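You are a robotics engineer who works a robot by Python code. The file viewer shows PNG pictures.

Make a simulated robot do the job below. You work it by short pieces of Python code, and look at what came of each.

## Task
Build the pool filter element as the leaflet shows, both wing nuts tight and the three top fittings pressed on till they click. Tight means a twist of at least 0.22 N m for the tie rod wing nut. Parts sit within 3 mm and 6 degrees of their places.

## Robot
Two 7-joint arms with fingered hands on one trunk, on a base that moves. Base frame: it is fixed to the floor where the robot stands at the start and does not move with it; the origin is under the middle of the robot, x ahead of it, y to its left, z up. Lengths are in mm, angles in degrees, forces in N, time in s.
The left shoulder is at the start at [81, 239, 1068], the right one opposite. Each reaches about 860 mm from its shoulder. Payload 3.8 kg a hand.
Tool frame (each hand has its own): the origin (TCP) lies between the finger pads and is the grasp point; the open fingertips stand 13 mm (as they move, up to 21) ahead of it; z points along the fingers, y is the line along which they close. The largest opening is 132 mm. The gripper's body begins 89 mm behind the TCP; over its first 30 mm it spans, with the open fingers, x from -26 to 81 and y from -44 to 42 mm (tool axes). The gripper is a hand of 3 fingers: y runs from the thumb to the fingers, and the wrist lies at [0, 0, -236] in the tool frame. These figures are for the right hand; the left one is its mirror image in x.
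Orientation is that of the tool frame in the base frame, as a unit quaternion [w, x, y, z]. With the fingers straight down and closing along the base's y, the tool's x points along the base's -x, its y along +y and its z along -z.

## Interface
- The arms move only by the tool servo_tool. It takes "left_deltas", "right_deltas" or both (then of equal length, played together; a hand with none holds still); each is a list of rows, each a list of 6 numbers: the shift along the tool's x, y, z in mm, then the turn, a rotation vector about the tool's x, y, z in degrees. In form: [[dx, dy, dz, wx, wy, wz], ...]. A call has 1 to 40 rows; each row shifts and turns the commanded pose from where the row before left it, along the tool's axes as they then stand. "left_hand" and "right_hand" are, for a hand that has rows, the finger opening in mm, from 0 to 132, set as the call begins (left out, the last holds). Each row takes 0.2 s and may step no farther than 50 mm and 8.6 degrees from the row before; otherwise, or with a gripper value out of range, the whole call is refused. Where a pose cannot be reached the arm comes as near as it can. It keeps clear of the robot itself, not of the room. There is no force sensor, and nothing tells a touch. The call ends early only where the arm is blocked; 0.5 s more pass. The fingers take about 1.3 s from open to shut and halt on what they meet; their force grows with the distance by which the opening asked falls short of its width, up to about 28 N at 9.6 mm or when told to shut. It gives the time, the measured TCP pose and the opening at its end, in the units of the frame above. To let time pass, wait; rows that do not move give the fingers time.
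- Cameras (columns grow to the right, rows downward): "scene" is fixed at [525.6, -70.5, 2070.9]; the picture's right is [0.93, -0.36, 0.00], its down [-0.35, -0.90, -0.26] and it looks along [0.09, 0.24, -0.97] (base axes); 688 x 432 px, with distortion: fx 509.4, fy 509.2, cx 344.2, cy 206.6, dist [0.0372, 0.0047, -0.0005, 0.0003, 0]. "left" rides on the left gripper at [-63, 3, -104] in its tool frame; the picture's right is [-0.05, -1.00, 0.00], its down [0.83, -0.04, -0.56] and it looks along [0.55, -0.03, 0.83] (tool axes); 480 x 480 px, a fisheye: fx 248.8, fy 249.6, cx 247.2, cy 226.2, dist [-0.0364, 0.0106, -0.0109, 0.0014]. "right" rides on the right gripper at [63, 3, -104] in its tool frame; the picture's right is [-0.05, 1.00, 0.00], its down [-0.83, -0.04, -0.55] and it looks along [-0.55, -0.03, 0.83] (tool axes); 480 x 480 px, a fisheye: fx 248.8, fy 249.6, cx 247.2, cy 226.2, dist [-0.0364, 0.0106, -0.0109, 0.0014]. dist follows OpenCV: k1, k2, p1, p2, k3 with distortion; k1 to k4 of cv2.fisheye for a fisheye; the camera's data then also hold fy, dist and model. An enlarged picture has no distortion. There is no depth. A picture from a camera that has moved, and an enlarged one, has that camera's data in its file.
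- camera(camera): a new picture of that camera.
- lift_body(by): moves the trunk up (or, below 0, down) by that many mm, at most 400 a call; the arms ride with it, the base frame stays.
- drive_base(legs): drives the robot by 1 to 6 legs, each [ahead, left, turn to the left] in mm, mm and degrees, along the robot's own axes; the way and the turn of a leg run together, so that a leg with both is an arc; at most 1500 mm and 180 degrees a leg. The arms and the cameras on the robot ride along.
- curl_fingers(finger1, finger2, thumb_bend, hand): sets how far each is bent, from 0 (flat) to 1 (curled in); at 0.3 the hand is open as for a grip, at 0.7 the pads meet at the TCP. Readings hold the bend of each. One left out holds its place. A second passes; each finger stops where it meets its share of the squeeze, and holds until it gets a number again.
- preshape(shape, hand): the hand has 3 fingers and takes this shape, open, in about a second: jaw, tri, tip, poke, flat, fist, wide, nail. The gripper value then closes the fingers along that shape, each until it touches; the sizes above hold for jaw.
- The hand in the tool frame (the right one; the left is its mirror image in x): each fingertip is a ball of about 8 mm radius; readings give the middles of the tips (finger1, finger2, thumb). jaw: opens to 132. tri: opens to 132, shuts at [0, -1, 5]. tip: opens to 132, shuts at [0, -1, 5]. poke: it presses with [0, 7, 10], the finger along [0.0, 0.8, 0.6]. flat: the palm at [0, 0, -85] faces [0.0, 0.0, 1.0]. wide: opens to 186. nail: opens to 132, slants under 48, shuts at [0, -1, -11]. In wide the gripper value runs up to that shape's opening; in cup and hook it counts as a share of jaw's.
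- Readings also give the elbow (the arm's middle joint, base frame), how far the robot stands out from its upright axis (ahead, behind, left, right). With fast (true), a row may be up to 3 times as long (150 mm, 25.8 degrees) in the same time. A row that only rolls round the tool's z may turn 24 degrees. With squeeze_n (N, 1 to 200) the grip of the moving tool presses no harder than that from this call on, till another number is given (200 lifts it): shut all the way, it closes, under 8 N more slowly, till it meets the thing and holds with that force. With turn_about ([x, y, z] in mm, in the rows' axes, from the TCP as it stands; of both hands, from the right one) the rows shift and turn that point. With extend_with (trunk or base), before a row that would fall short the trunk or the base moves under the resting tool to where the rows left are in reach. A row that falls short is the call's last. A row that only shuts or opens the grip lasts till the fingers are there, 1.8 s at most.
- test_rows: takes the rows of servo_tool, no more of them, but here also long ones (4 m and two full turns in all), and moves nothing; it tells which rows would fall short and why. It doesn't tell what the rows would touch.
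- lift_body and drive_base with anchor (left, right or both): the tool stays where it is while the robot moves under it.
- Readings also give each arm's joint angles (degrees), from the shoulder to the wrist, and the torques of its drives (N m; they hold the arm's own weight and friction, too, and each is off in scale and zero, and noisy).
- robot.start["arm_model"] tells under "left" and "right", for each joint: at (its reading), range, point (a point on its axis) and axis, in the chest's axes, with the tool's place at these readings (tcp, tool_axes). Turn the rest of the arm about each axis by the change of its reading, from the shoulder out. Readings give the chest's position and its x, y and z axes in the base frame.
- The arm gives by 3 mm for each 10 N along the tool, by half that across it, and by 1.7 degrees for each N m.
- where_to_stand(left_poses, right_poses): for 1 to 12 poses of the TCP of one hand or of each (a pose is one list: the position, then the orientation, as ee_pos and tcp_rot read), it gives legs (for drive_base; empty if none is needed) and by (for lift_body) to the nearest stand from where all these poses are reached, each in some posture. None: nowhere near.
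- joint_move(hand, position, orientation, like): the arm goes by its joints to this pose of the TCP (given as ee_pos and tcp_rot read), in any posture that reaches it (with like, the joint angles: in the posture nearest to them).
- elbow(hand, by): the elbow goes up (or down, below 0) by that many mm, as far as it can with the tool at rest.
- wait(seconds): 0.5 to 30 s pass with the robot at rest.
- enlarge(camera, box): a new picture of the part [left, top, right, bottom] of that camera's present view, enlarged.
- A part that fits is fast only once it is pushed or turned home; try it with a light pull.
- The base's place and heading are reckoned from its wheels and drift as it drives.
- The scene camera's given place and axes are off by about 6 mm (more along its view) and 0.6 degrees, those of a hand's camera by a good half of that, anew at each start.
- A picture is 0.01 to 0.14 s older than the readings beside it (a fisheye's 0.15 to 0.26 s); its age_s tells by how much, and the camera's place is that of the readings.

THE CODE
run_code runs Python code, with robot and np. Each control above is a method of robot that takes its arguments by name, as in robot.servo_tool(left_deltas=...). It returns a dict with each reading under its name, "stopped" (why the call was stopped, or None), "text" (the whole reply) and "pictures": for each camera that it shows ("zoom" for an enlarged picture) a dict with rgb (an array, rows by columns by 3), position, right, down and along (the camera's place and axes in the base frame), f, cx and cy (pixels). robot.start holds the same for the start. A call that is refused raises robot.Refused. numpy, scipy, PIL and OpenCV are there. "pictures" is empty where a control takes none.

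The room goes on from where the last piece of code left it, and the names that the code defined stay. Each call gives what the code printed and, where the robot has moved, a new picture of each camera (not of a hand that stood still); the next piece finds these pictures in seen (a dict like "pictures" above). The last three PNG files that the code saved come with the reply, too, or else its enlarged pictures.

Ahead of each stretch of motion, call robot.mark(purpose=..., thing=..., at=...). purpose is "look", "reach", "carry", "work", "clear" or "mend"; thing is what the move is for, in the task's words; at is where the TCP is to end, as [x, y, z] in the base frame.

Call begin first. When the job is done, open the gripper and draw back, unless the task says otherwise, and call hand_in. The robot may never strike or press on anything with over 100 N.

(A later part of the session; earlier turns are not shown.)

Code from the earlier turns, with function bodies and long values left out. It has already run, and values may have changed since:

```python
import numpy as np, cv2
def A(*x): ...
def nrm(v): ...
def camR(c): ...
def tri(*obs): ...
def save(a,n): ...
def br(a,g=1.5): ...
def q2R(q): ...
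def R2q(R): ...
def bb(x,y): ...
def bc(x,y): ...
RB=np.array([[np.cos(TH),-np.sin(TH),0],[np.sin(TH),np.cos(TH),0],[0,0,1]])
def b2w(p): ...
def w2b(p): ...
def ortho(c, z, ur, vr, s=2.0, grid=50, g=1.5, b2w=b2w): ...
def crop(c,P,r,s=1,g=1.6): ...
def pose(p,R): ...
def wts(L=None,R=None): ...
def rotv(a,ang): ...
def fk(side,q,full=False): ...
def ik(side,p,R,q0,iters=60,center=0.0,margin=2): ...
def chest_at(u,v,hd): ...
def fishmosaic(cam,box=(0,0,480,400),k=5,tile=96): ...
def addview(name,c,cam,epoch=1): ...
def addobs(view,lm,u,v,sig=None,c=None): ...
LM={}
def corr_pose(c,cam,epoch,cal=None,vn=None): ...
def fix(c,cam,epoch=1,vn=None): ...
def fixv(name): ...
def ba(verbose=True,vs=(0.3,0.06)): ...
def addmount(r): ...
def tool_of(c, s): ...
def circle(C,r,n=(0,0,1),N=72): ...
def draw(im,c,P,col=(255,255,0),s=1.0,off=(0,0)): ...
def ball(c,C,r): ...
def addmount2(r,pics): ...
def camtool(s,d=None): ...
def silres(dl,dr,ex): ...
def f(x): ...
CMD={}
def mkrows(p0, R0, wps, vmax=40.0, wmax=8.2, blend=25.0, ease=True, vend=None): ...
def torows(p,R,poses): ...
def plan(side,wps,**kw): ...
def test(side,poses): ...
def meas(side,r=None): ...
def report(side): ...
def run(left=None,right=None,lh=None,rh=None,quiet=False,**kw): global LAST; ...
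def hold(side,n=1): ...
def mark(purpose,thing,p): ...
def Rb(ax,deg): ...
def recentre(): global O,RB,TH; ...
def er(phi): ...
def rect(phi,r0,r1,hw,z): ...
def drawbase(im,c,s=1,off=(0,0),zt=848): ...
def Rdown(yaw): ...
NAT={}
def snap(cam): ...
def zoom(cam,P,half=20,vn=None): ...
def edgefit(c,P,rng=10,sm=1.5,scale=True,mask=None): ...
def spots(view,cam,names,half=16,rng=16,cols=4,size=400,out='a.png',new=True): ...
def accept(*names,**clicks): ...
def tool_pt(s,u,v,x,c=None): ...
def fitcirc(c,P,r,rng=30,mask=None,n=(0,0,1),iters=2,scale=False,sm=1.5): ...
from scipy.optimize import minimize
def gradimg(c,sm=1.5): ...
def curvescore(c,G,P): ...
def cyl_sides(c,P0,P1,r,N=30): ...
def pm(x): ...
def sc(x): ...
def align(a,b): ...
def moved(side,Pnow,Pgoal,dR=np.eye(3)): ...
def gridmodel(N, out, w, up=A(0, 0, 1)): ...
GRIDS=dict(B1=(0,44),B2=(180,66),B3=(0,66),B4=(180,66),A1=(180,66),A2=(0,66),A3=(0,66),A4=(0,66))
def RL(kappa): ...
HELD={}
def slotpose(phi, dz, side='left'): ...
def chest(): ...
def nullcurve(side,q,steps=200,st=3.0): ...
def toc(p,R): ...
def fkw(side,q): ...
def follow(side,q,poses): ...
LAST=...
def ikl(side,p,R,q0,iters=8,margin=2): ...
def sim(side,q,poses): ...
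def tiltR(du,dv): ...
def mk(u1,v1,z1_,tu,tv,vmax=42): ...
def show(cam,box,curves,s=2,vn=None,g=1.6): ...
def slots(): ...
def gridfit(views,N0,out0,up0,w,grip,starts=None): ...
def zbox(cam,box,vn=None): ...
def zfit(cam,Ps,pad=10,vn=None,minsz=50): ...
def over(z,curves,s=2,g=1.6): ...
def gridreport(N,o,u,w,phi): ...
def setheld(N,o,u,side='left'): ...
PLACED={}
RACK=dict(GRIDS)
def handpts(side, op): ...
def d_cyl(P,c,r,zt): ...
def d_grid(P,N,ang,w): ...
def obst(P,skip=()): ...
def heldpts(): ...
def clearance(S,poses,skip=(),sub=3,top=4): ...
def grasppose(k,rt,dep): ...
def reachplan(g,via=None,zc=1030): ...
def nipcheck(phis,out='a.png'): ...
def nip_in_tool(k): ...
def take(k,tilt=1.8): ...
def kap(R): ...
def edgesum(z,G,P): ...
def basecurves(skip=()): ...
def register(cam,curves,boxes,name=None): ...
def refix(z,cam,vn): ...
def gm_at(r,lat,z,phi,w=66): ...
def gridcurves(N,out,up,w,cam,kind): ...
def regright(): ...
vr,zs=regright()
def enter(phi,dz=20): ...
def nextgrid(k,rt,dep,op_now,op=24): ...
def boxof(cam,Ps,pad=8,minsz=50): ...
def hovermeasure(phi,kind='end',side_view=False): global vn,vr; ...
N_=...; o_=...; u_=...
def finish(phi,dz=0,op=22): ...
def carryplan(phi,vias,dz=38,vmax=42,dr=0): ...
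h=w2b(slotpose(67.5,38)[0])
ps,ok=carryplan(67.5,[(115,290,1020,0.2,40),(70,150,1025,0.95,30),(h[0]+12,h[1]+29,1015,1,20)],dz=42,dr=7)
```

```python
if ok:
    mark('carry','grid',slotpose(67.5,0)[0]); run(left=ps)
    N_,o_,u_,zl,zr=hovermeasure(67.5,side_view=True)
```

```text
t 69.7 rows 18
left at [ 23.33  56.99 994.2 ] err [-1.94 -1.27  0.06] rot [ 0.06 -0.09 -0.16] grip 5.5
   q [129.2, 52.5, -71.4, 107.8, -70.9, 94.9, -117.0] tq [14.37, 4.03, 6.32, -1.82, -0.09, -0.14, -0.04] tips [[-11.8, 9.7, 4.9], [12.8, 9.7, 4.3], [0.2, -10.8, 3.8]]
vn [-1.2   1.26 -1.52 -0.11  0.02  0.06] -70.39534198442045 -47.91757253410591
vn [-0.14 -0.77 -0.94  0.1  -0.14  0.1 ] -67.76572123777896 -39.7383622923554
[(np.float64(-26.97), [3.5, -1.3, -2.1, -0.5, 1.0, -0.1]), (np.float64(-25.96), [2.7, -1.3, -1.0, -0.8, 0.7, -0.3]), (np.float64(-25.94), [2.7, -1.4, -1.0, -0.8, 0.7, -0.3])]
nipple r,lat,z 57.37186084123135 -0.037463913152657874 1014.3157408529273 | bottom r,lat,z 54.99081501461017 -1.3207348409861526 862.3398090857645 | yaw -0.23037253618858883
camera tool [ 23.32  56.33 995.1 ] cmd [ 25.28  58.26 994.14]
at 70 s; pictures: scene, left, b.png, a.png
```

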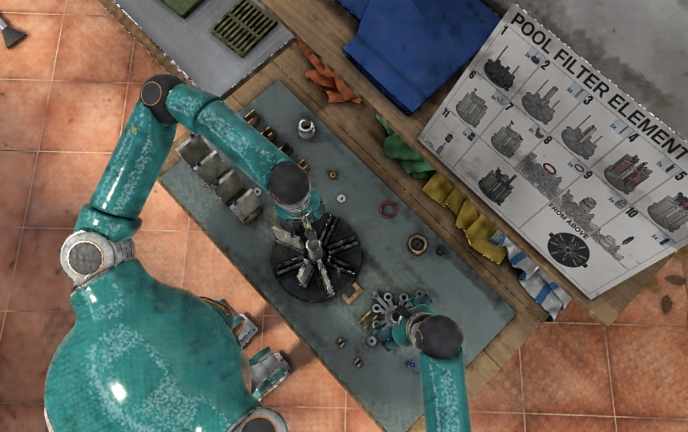

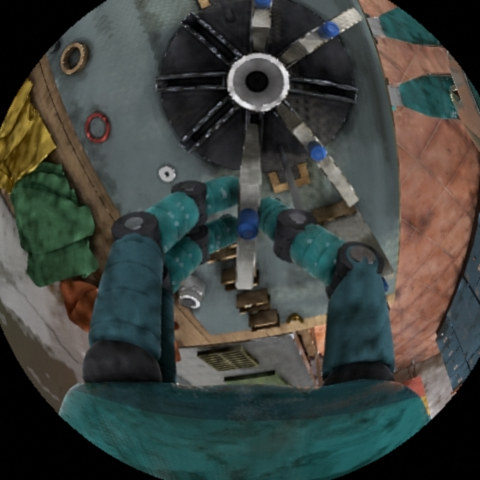

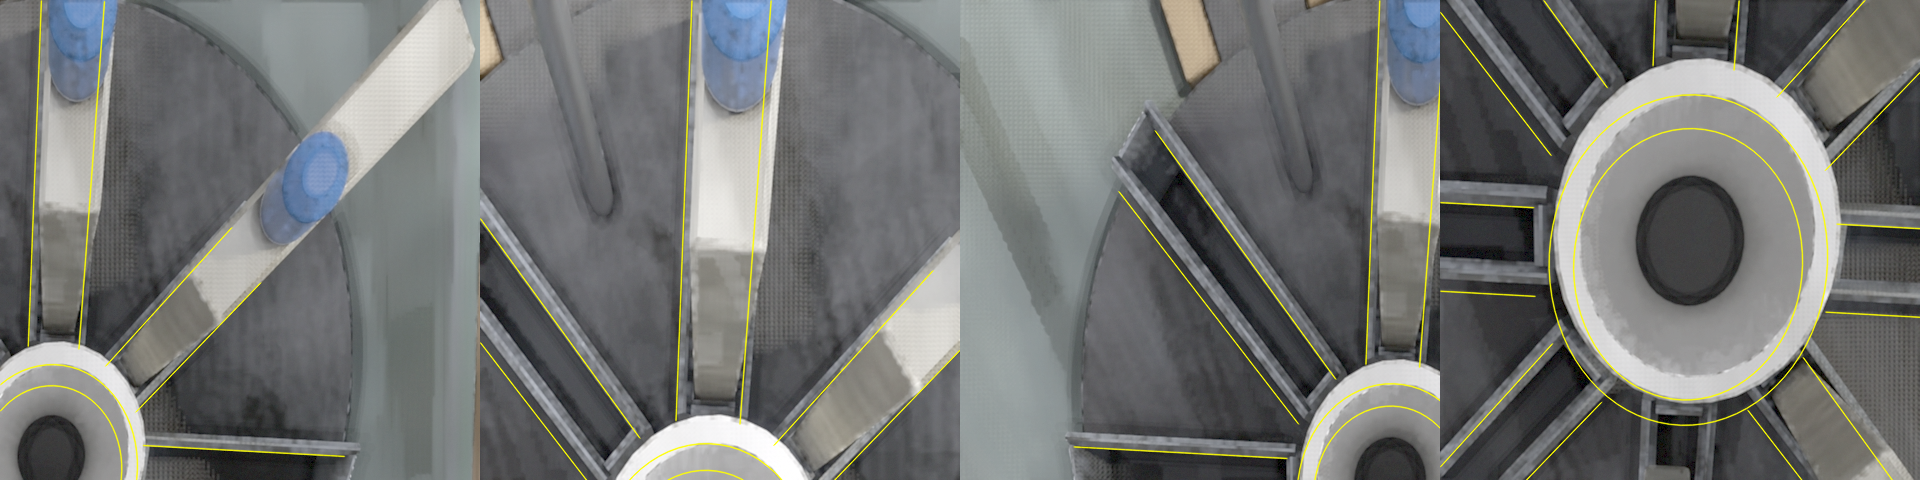

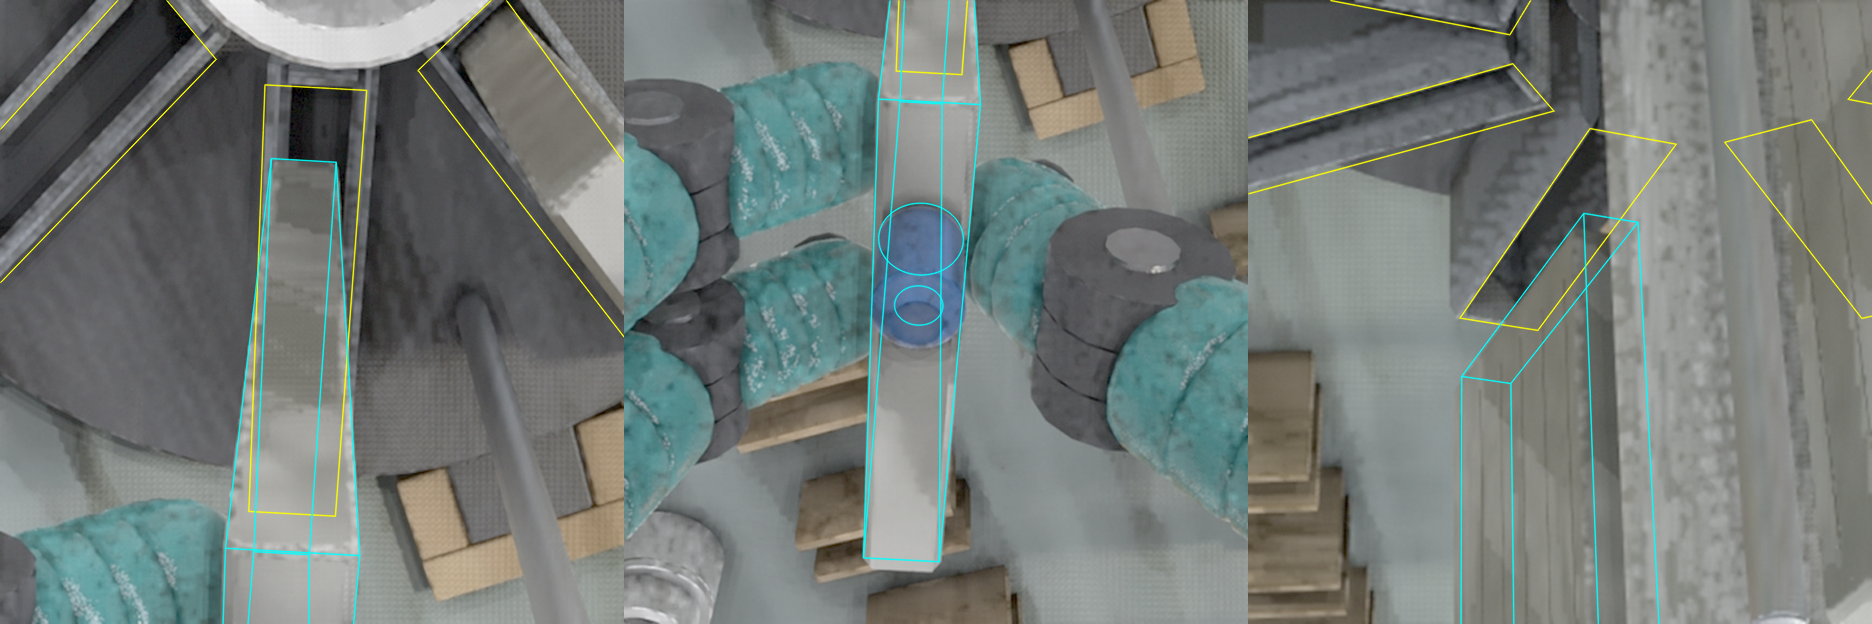

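```python
def register(cam,curves,boxes,name=None):
    raw=[robot.enlarge(camera=cam,box=[int(x) for x in b])['pictures']['zoom'] for b in boxes]
    sg=A(.55,.55,.55,.06,.06,.06)
    def mkcost(sm):
        Gs=[gradimg(z,sm) for z in raw]
        def cost(y):
            zs=[fix(z,cam,vn=y*sg) for z in raw]
            return -sum(w*edgesum(z,G,P) for z,G in zip(zs,Gs) for P,w in curves)+0.06*(y@y)
        return cost
    cost=mkcost(3); Rc=camR(raw[0])
    cand=sorted([(cost(np.r_[Rc.T@A(a,b,0)/.55,0,0,0]),a,b) for a in np.arange(-3,3.1,.75) for b in np.arange(-3,3.1,.75)])
    x=np.r_[Rc.T@A(cand[0][1],cand[0][2],0)/.55,0,0,0]
    for sm in (3,1.2):
        if sm!=3: cost=mkcost(sm)
        r=minimize(cost,x,method='Nelder-Mead',options=dict(initial_simplex=x+np.vstack([np.zeros(6),np.eye(6)*(.8 if sm>2 else .4)]),maxfev=200,xatol=.05,fatol=.003)); x=r.x
    print('vn',x*sg,'shift',RB.T@Rc@(x*sg)[:3],r.fun,cost(np.zeros(6)))
    return x*sg,[fix(z,cam,vn=x*sg) for z in raw]
NH=13.5
for k in GRIDS: pass
N_,o_,u_,zl,zr=hovermeasure(67.5,side_view=True)
```

```text
vn [-2.07  2.55  1.67 -0.03 -0.01  0.12] shift [2.98 2.17 0.1 ] -106.4284417353085 -47.58246020222017
vn [-0.18 -0.71 -0.96  0.11 -0.12  0.09] shift [ 0.12 -1.2   0.11] -67.14991679994532 -39.39437895328556
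[(np.float64(-29.61), [4.9, -2.2, 0.8, -0.4, 0.7, -0.1]), (np.float64(-29.47), [4.8, -2.2, 1.0, -0.5, 0.8, -0.2]), (np.float64(-29.12), [4.6, -2.2, 0.7, -0.4, 0.6, -0.1])]
nipple r,lat,z 58.63555308986346 -0.8953119062242426 1017.1310051695477 | bottom r,lat,z 57.01980781826948 -2.0742709945832103 863.6440369191932 | yaw -0.2777180017008478
camera tool [ 23.32  56.33 995.1 ] cmd [ 25.28  58.26 994.14]
at 70 s; pictures: b.png, a.png
```

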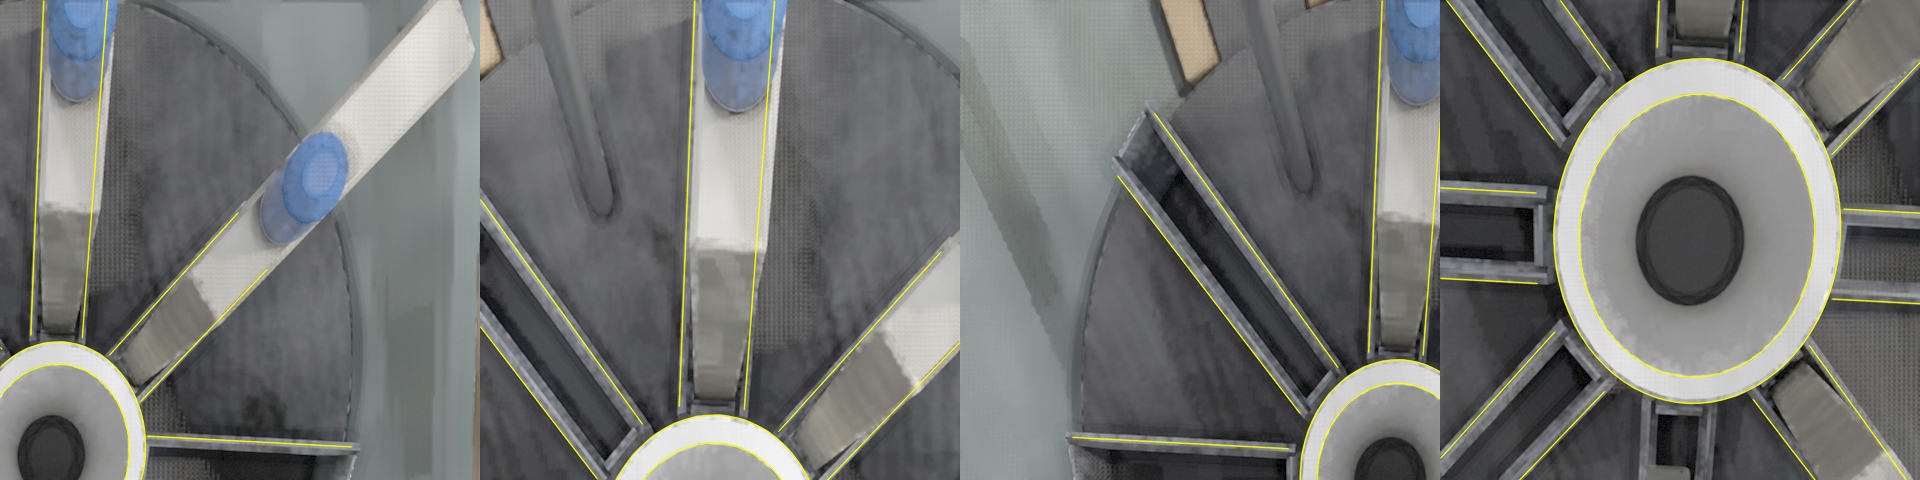

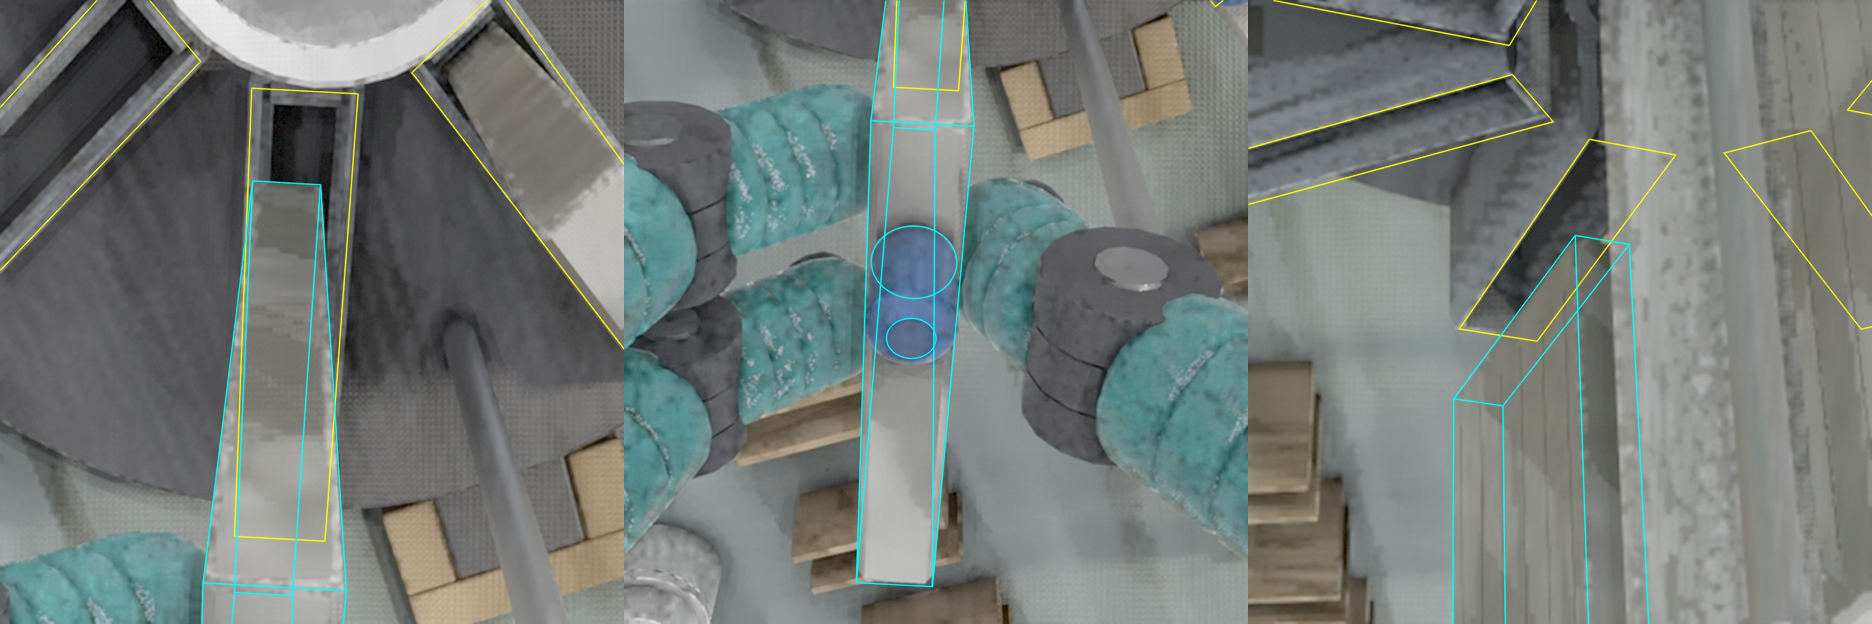

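```python
def slotpose(phi,dz,side='left'):
    Rg=np.stack([HELD['out'],np.cross(HELD['up'],HELD['out']),HELD['up']],1)
    R=RB@np.stack([er(phi),er(phi+90),A(0,0,1)],1)@Rg.T
    return b2w(er(phi)*49+A(0,0,961.3+NH+dz))-R@HELD['N'],R
def take(k,tilt=1.8):
    p,R=CMD['left']; N=R.T@(LM[k]+A(0,0,1.5)-p); g=A(0,-1.2,4.5); dR=rotv([1,0,0],np.radians(tilt))
    N=A(N[0],-1.2,N[2]-0.3)
    HELD.clear(); HELD.update(name=k,N=g+dR@(N-g),out=dR@R.T@(RB@er(GRIDS[k][0])),up=dR@R.T@A(0,0,1),w=GRIDS[k][1])
setheld(N_,o_,u_); print(HELD)
def enter(phi,dz=20,look=True):
    mark('carry','grid',slotpose(phi,0)[0])
    run(left=plan('left',[(*slotpose(phi,34),2),slotpose(phi,dz)],vmax=6))
    snap('left'); snap('right'); print('camera tool',w2b(tool_of(NAT['left'],'left')[0]),'cmd',w2b(CMD['left'][0]))
    pt,Rt=CMD['left']; E=gridmodel(pt+Rt@HELD['N'],Rt@HELD['out'],HELD['w'],Rt@HELD['up']); gm=[(e,(0,255,255)) for e in E.values()]
    S_=rect(phi,30,102,8,851)
    save(np.hstack([over(zfit('left',[S_],pad=12),[],1.3,2),over(zfit('right',[S_],pad=8,vn=vr),gm,1.3,2)]),'a.png')
enter(67.5); print(clearance(handpts('left',22),[slotpose(67.5,0)]))
```

```text
{'name': 'B2', 'N': array([ -4.86,   0.56, -22.99]), 'out': array([1.  , 0.  , 0.01]), 'up': array([ 0.01,  0.02, -1.  ]), 'w': 66}
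t 71.0 rows 6
left at [ 19.82  50.22 980.8 ] err [-0.85  0.21  8.94] rot [-0.33 -0.5  -0.11] grip 6.0
   q [128.3, 51.0, -72.0, 108.6, -72.5, 93.8, -114.9] tq [7.97, 0.91, 1.83, 0.22, 0.23, -0.7, -0.01] tips [[-11.8, 9.7, 4.9], [12.8, 9.7, 4.3], [0.4, -10.3, 2.9]]
camera tool [ 20.47  49.89 980.29] cmd [ 20.67  50.   971.86]
[(112.5, (4.7, 0)), ('rodL', (7.3, 0)), ('pipe', (22.5, 0)), (-157.5, (64.3, 0))]
at 71 s; pictures: scene, left, a.png
```

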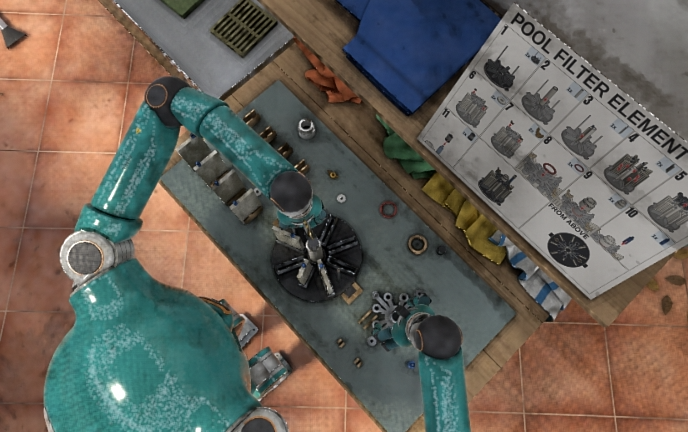

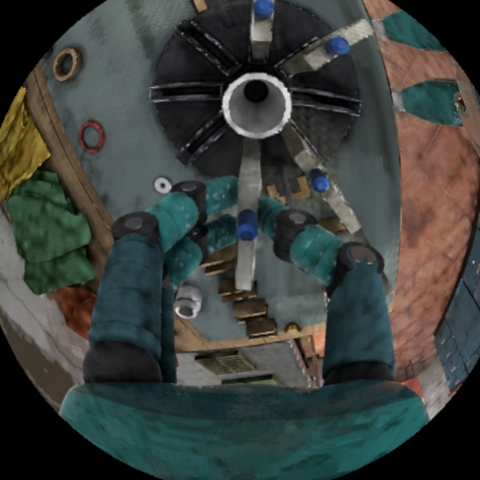

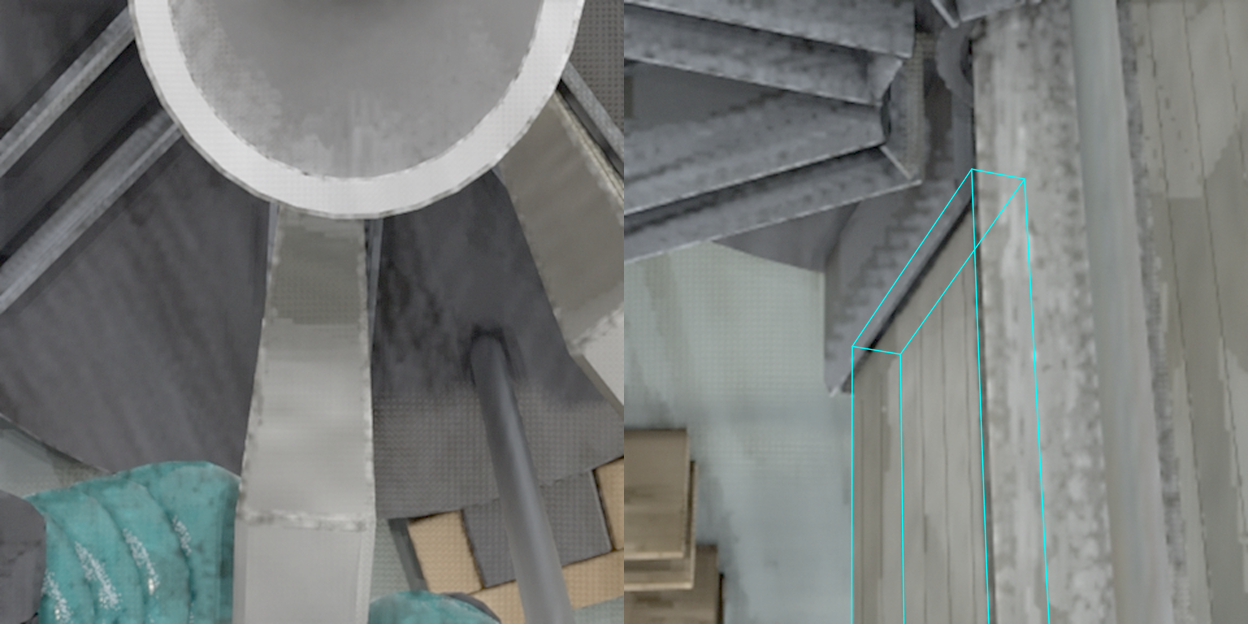

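```python
vr,_=regright()
P1=b2w(er(67.5)*100+A(0,0,851)); P0=b2w(er(67.5)*33+A(0,0,851))
z1=fix(zoom('right',P1,10,vr),'right',vn=vr); z2=fix(zoom('right',(P0+P1)/2,22,vr),'right',vn=vr)
snap('scene'); z3=fix(zoom('scene',(P0+P1)/2,20),'scene')
gm=gm_at(49,0,851.2,67.5)
save(np.hstack([over(z1,[],1.5,2),over(z1,slots()+gm,1.5,2),over(z2,slots()+gm,1.5,2)]),'a.png')
save(np.hstack([over(z3,[],1.3,2),over(z3,slots()+gm,1.3,2)]),'b.png')
N_,o_,u_,zl,zr=None,None,None,None,None
cv=basecurves(); vn,zs=register('left',cv,[boxof('left',[rect(-112.5+d,30,102,8,851)]) for d in (-90,45,90)]+[boxof('left',[circle(LM['pipe2'],16)])])
z4=zbox('left',[215,125,290,200],vn); z5=zbox('left',[195,180,310,295],vn)
E=[(e,(0,255,255)) for e in gridmodel(b2w(er(67.5)*49+A(0,0,851.2+140+NH)),RB@er(67.5),66).values()]
save(np.hstack([over(z4,slots()+E,2,2),over(z5,slots()+E,2,2)]),'c.png')
```

```text
vn [-0.52 -0.82 -1.13  0.05 -0.07  0.06] shift [ 0.45 -1.42  0.12] -67.44190375517809 -39.635185871804474
vn [-1.4  -0.97 -0.81  0.01  0.02  0.07] shift [ 0.9  -1.64  0.17] -103.46665589423208 -66.54852847379715
at 71 s; pictures: b.png, c.png
```

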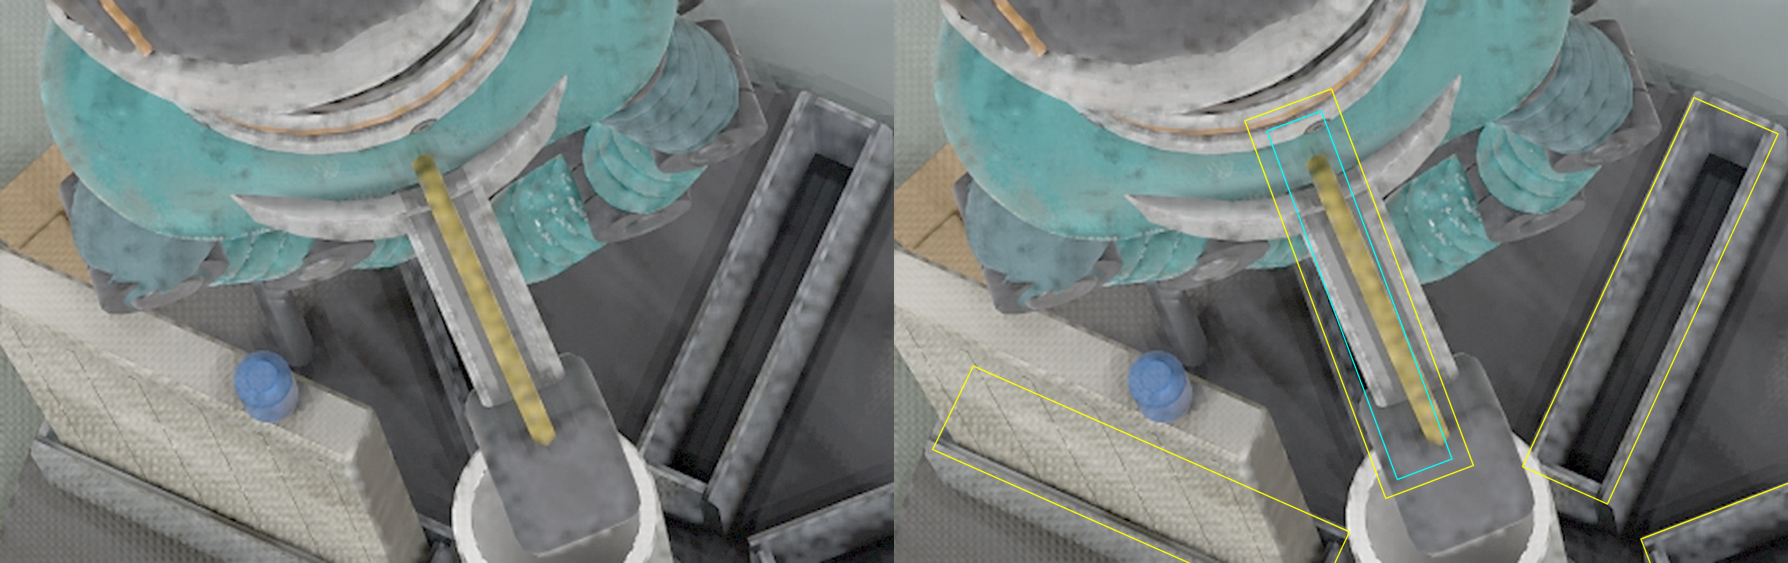

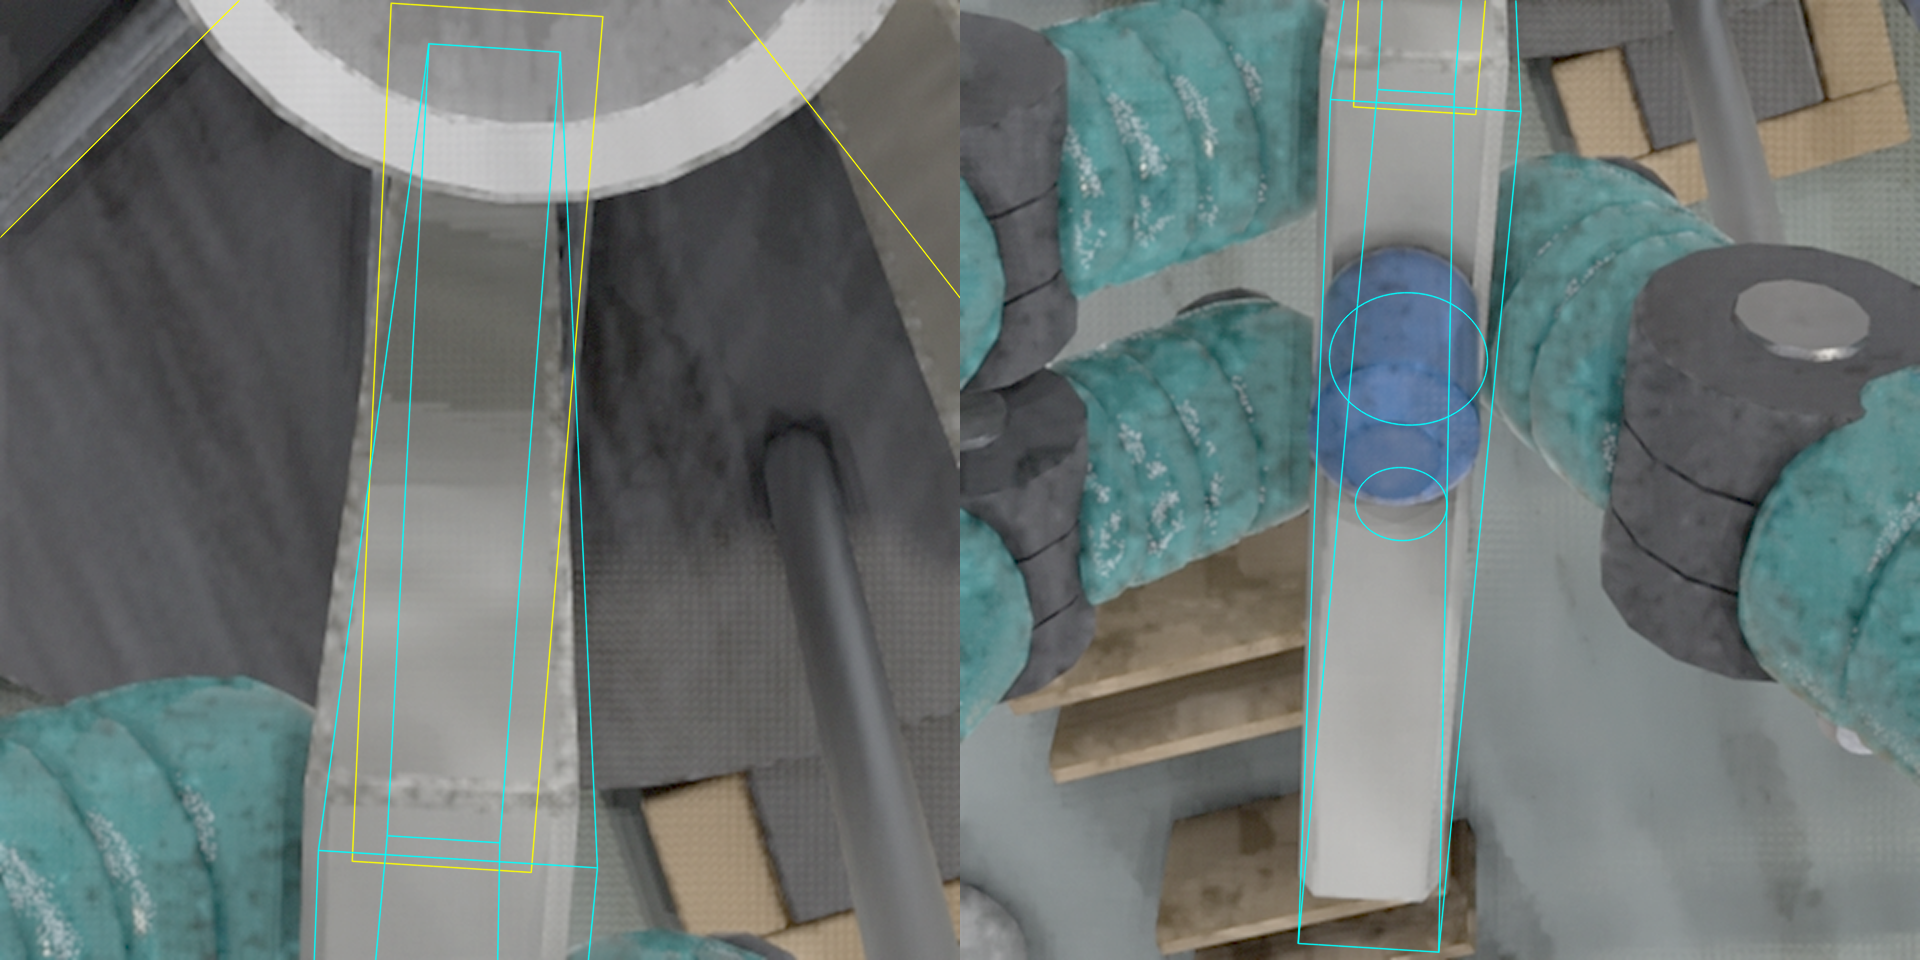

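View /workdir/runs/start0/a.png

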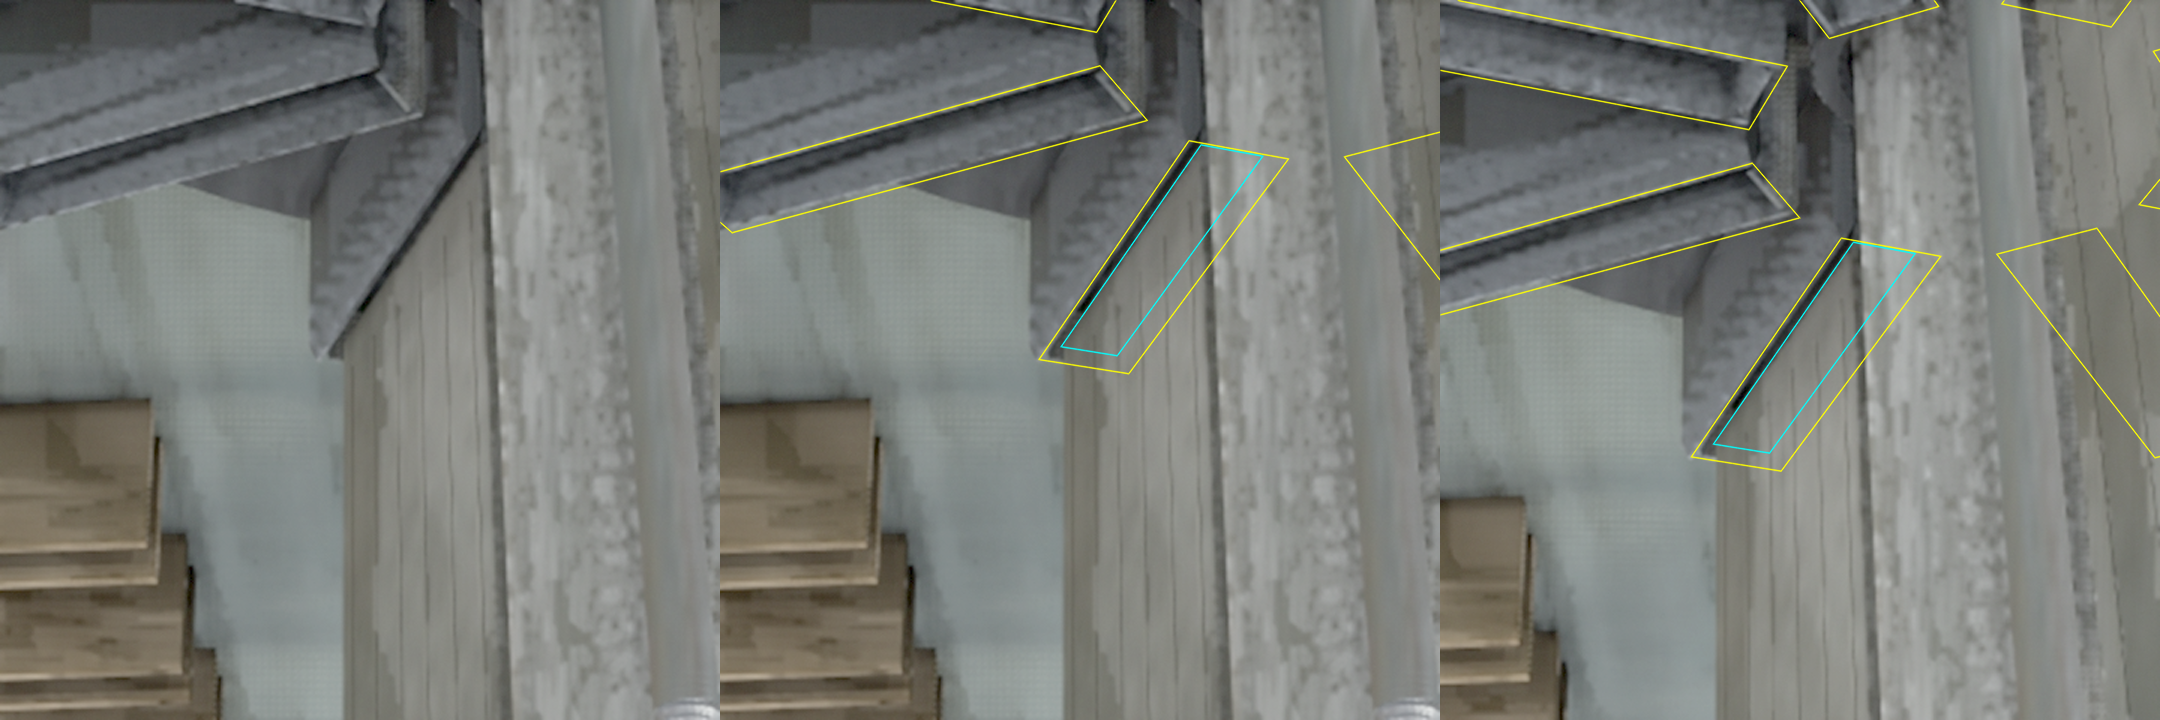

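```python
def settle(ps,n=2): return list(ps)+[ps[-1]]*n
p,R=CMD['left']
mark('mend','grid',slotpose(67.5,0)[0])
run(left=settle(plan('left',[(p+A(0,0,14),R,3),(p+A(0,0,15)+RB@er(67.5)*3,R)],vmax=8)))
HELD['N']=HELD['N']+R.T@(RB@er(67.5))*-3
N_,o_,u_,zl,zr=hovermeasure(67.5,kind='endnb',side_view=True)
```

```text
t 72.3 rows 6
left at [ 21.23  53.42 986.8 ] err [-0.59  0.65 -0.06] rot [-0.1  -0.15 -0.27] grip 5.7
   q [128.7, 51.3, -71.5, 108.1, -71.6, 94.9, -115.6] tq [14.52, 3.67, 6.12, -2.13, -0.07, -0.01, 0.0] tips [[-11.8, 9.7, 4.9], [12.8, 9.7, 4.3], [-0.1, -11.1, 3.9]]
vn [-0.5  -0.53  2.67  0.29 -0.07 -0.25] shift [ 0.89  0.81 -2.5 ] -95.6080064268915 -56.775842964812746
vn [-0.33 -0.72 -0.88  0.07 -0.1   0.08] shift [ 0.27 -1.15  0.04] -66.69031895409265 -40.25549062035557
[(np.float64(-26.0), [2.6, 0.2, -2.6, -0.0, -1.4, 0.5]), (np.float64(-25.03), [2.0, 0.1, -1.7, -0.3, -1.0, 0.5]), (np.float64(-24.7), [1.6, 0.1, -2.2, -0.2, 0.4, 0.6])]
nipple r,lat,z 49.11500604761721 -0.07936831433376786 1008.7202081664461 | bottom r,lat,z 52.435846139211215 -0.44870716872564725 855.2565785668021 | yaw 0.4403023739484002
camera tool [ 21.33  51.   988.52] cmd [ 21.82  52.77 986.86]
at 72 s; pictures: scene, left, b.png, a.png
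```

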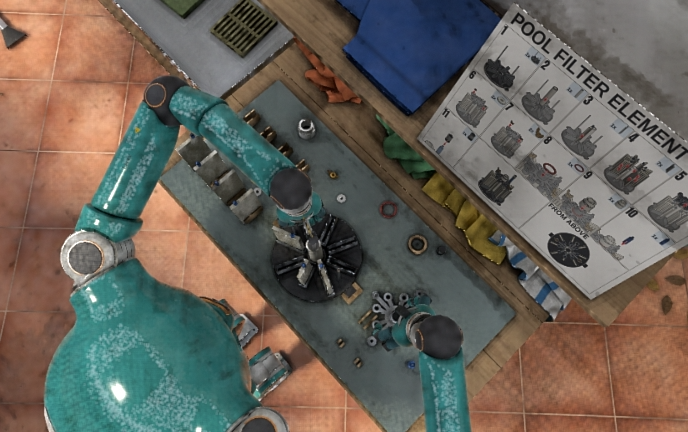

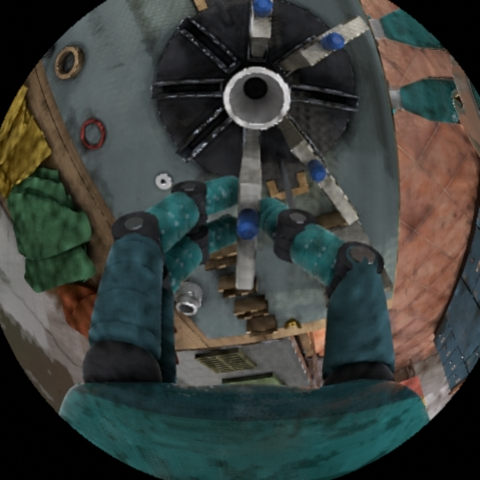

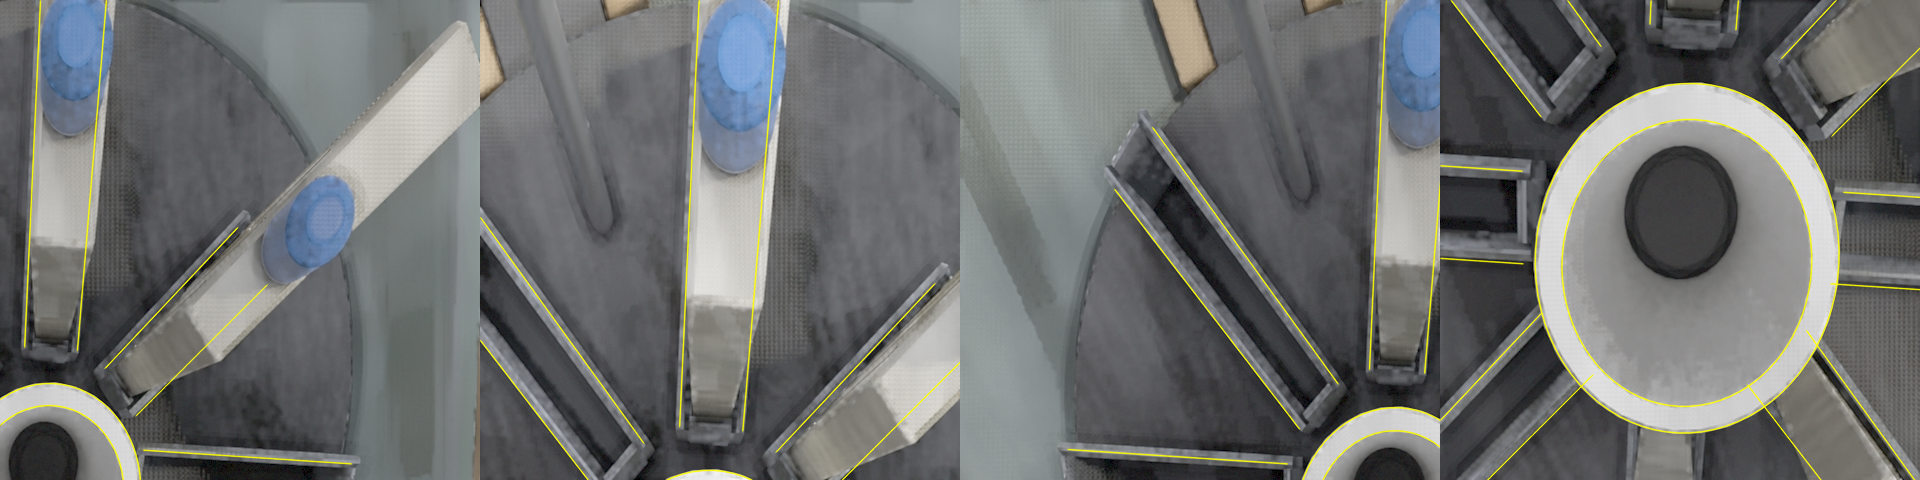

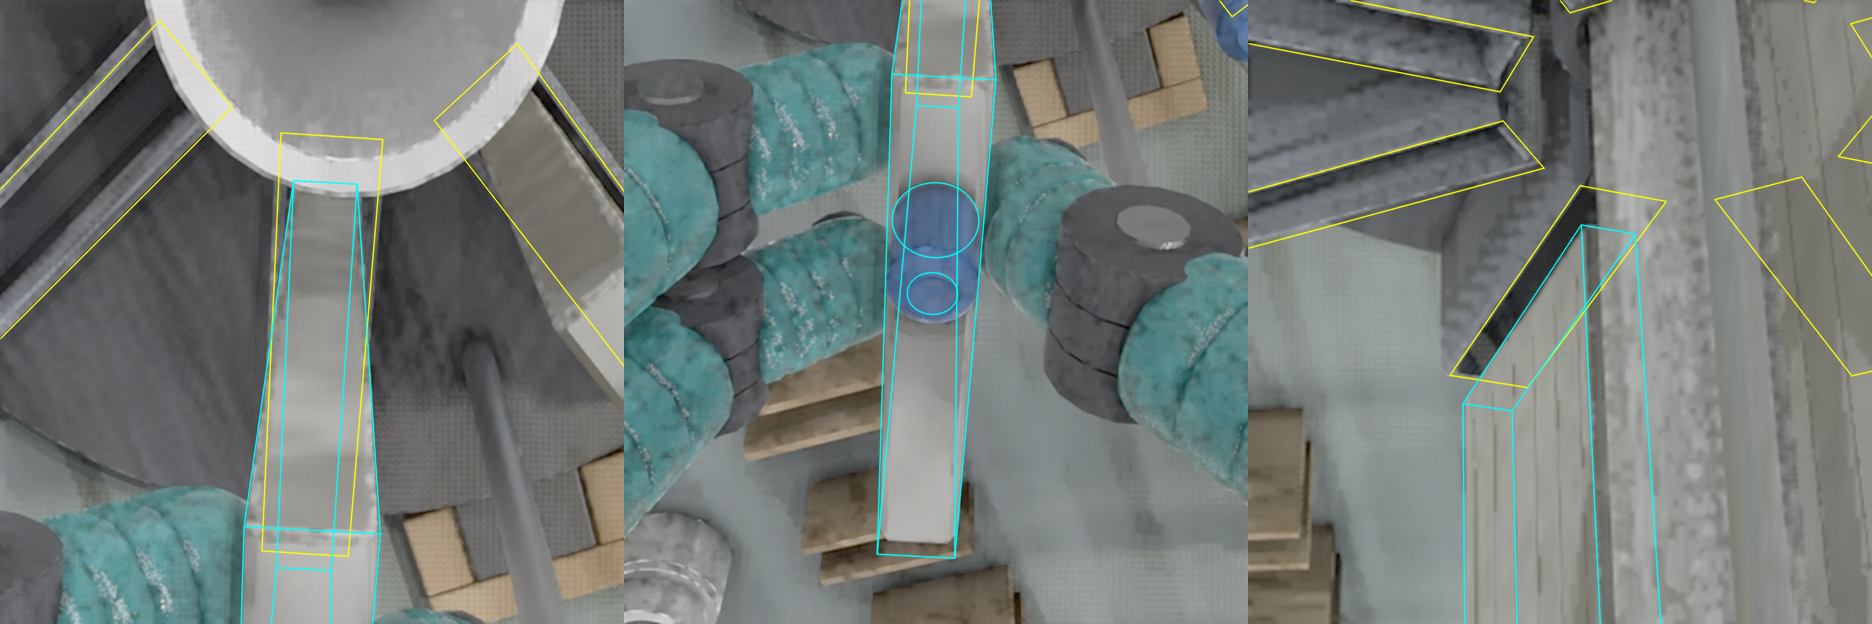

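```python
_gc2=gridcurves
def gridcurves(N,out,up,w,cam,kind):
    E=_gc2(N,out,up,w,cam,kind)
    if kind in ('end','endnb'):
        o=nrm(out-up*(out@up)); n=np.cross(up,o); top=N-up*NH; a=1 if (cam-top)@o>0 else 0
        if a==0: E.append((np.linspace(top+o*(w-16.5)+n*3.3-up*0.3,top+o*(w-16.5)-n*3.3-up*0.3,8),1.0))
    return E
pt,Rt=CMD['left']; N0=pt+Rt@HELD['N']+A(0,0,-1.5); o0=Rt@HELD['out']; u0=Rt@HELD['up']
N_,o_,u_=gridfit([(zl,'endnb'),(zr,'side')],N0,o0,u0,66,pt+Rt@A(0,0,4.5),starts=[A(a,0,0,0,b,0) for a in (0,1) for b in (-.5,.3)])
gridreport(N_,o_,u_,66,67.5); gm=[(e,(0,255,255)) for e in gridmodel(N_,o_,66,u_).values()]
save(np.hstack([over(z,slots()+gm,1.35,2) for z in zl+zr[:1]]),'a.png')
```

```text
[(np.float64(-32.29), [0.7, -0.1, -0.5, 0.1, -0.1, 0.6]), (np.float64(-32.28), [0.7, -0.1, -0.5, 0.1, -0.1, 0.6]), (np.float64(-32.28), [0.7, -0.1, -0.5, 0.1, -0.1, 0.7])]
nipple r,lat,z 49.649623307884475 -0.17201638542588427 1007.8151696621154 | bottom r,lat,z 49.82195984165019 -0.022400631773796392 854.3153393193902 | yaw 0.6446006072376678
at 72 s; pictures: a.png
```

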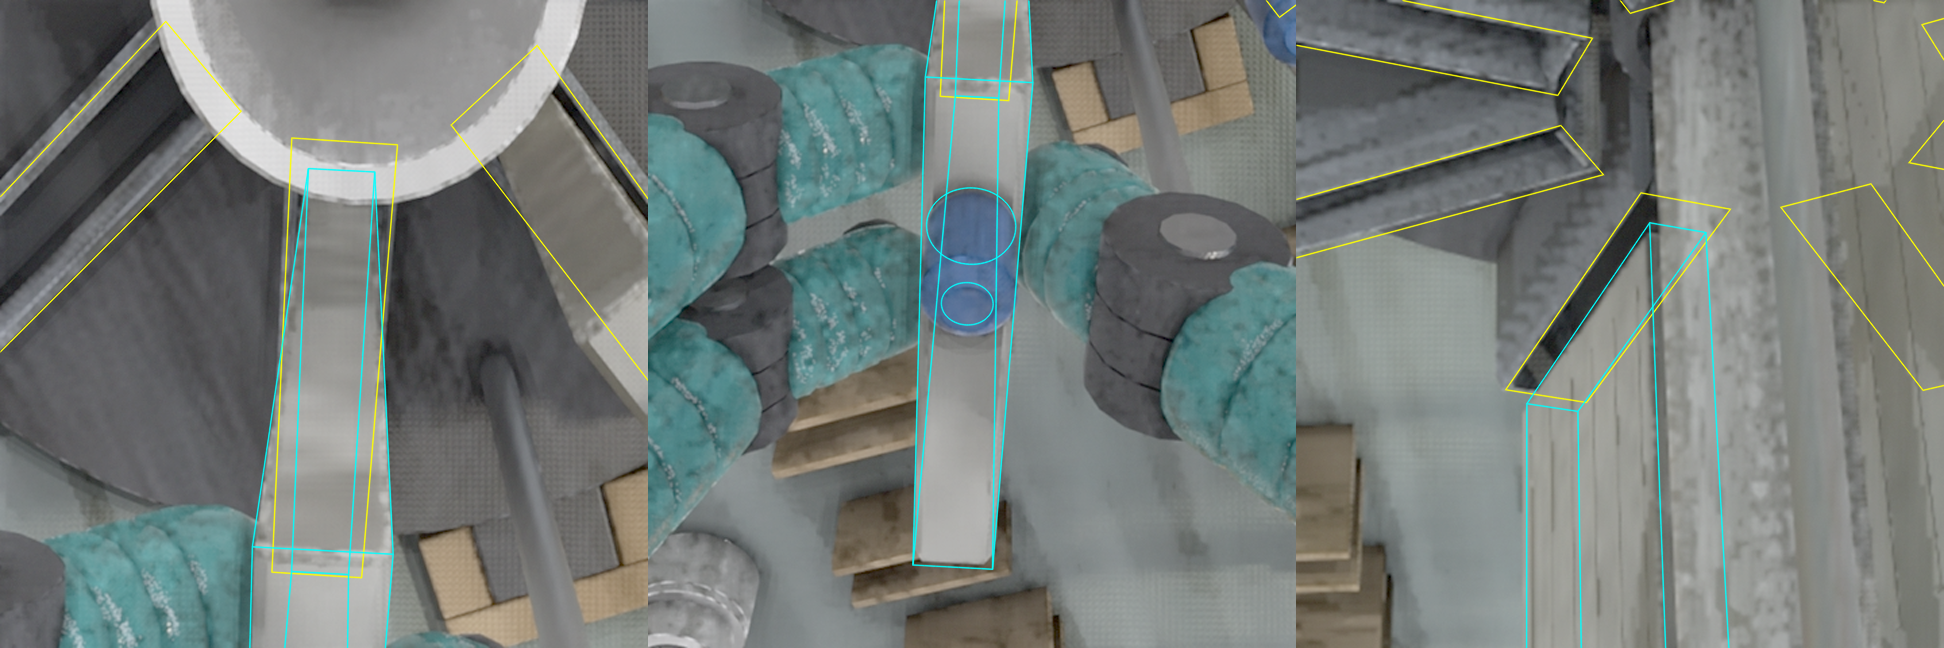

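```python
setheld(N_-RB@er(67.5)*0.3,o_,u_)
def insert(phi,op=22,dzend=0):
    mark('carry','grid',slotpose(phi,0)[0])
    p=CMD['left'][0]; wp=[(*slotpose(phi,32.5),2)] if p[2]-slotpose(phi,32.5)[0][2]>1.5 else []
    run(left=plan('left',wp+[slotpose(phi,23)],vmax=5))
    snap('left'); e=((meas('left')[0]+tool_of(NAT['left'],'left')[0])/2-CMD['left'][0])[2]; print('z err',e)
    if e>2.6: print('CAUGHT'); return False
    return finish(phi,dzend,op)
okk=insert(67.5,op=18)
```

```text
t 73.4 rows 4
left at [ 20.93  52.68 978.5 ] err [-0.69  0.22  1.67] rot [-0.05 -0.02 -0.11] grip 5.7
   q [127.7, 51.2, -71.8, 108.9, -72.6, 94.1, -115.6] tq [14.58, 3.22, 6.13, -1.73, -0.13, -0.06, 0.01] tips [[-11.8, 9.7, 4.9], [12.8, 9.7, 4.3], [-0.1, -11.1, 3.9]]
z err 1.3235554797013265
t 74.7 rows 5
left at [ 21.63  51.75 954.1 ] err [ 0.01 -0.71  0.27] rot [-0.05 -0.02 -0.11] grip 5.7
   q [125.9, 51.1, -73.8, 110.4, -74.8, 91.6, -115.1] tq [14.7, 4.01, 6.34, -1.53, -0.11, -0.08, 0.01] tips [[-11.8, 9.7, 4.9], [12.8, 9.7, 4.3], [-0.1, -11.1, 3.9]]
camera tool [ 20.39  51.13 954.32] cmd [ 21.62  52.46 953.83]
t 75.7 rows 1
left at [ 21.54  51.78 954.1 ] err [-0.08 -0.67  0.27] rot [-0.05 -0.02 -0.11] grip 18.0
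   q [125.9, 51.1, -73.8, 110.4, -74.8, 91.6, -115.1] tq [15.17, 3.24, 6.14, -1.79, -0.07, -0.03, -0.03] tips [[-11.7, 17.1, 4.4], [12.2, 16.5, 4.3], [-0.3, -16.0, 3.9]]
at 76 s; pictures: scene, left
```

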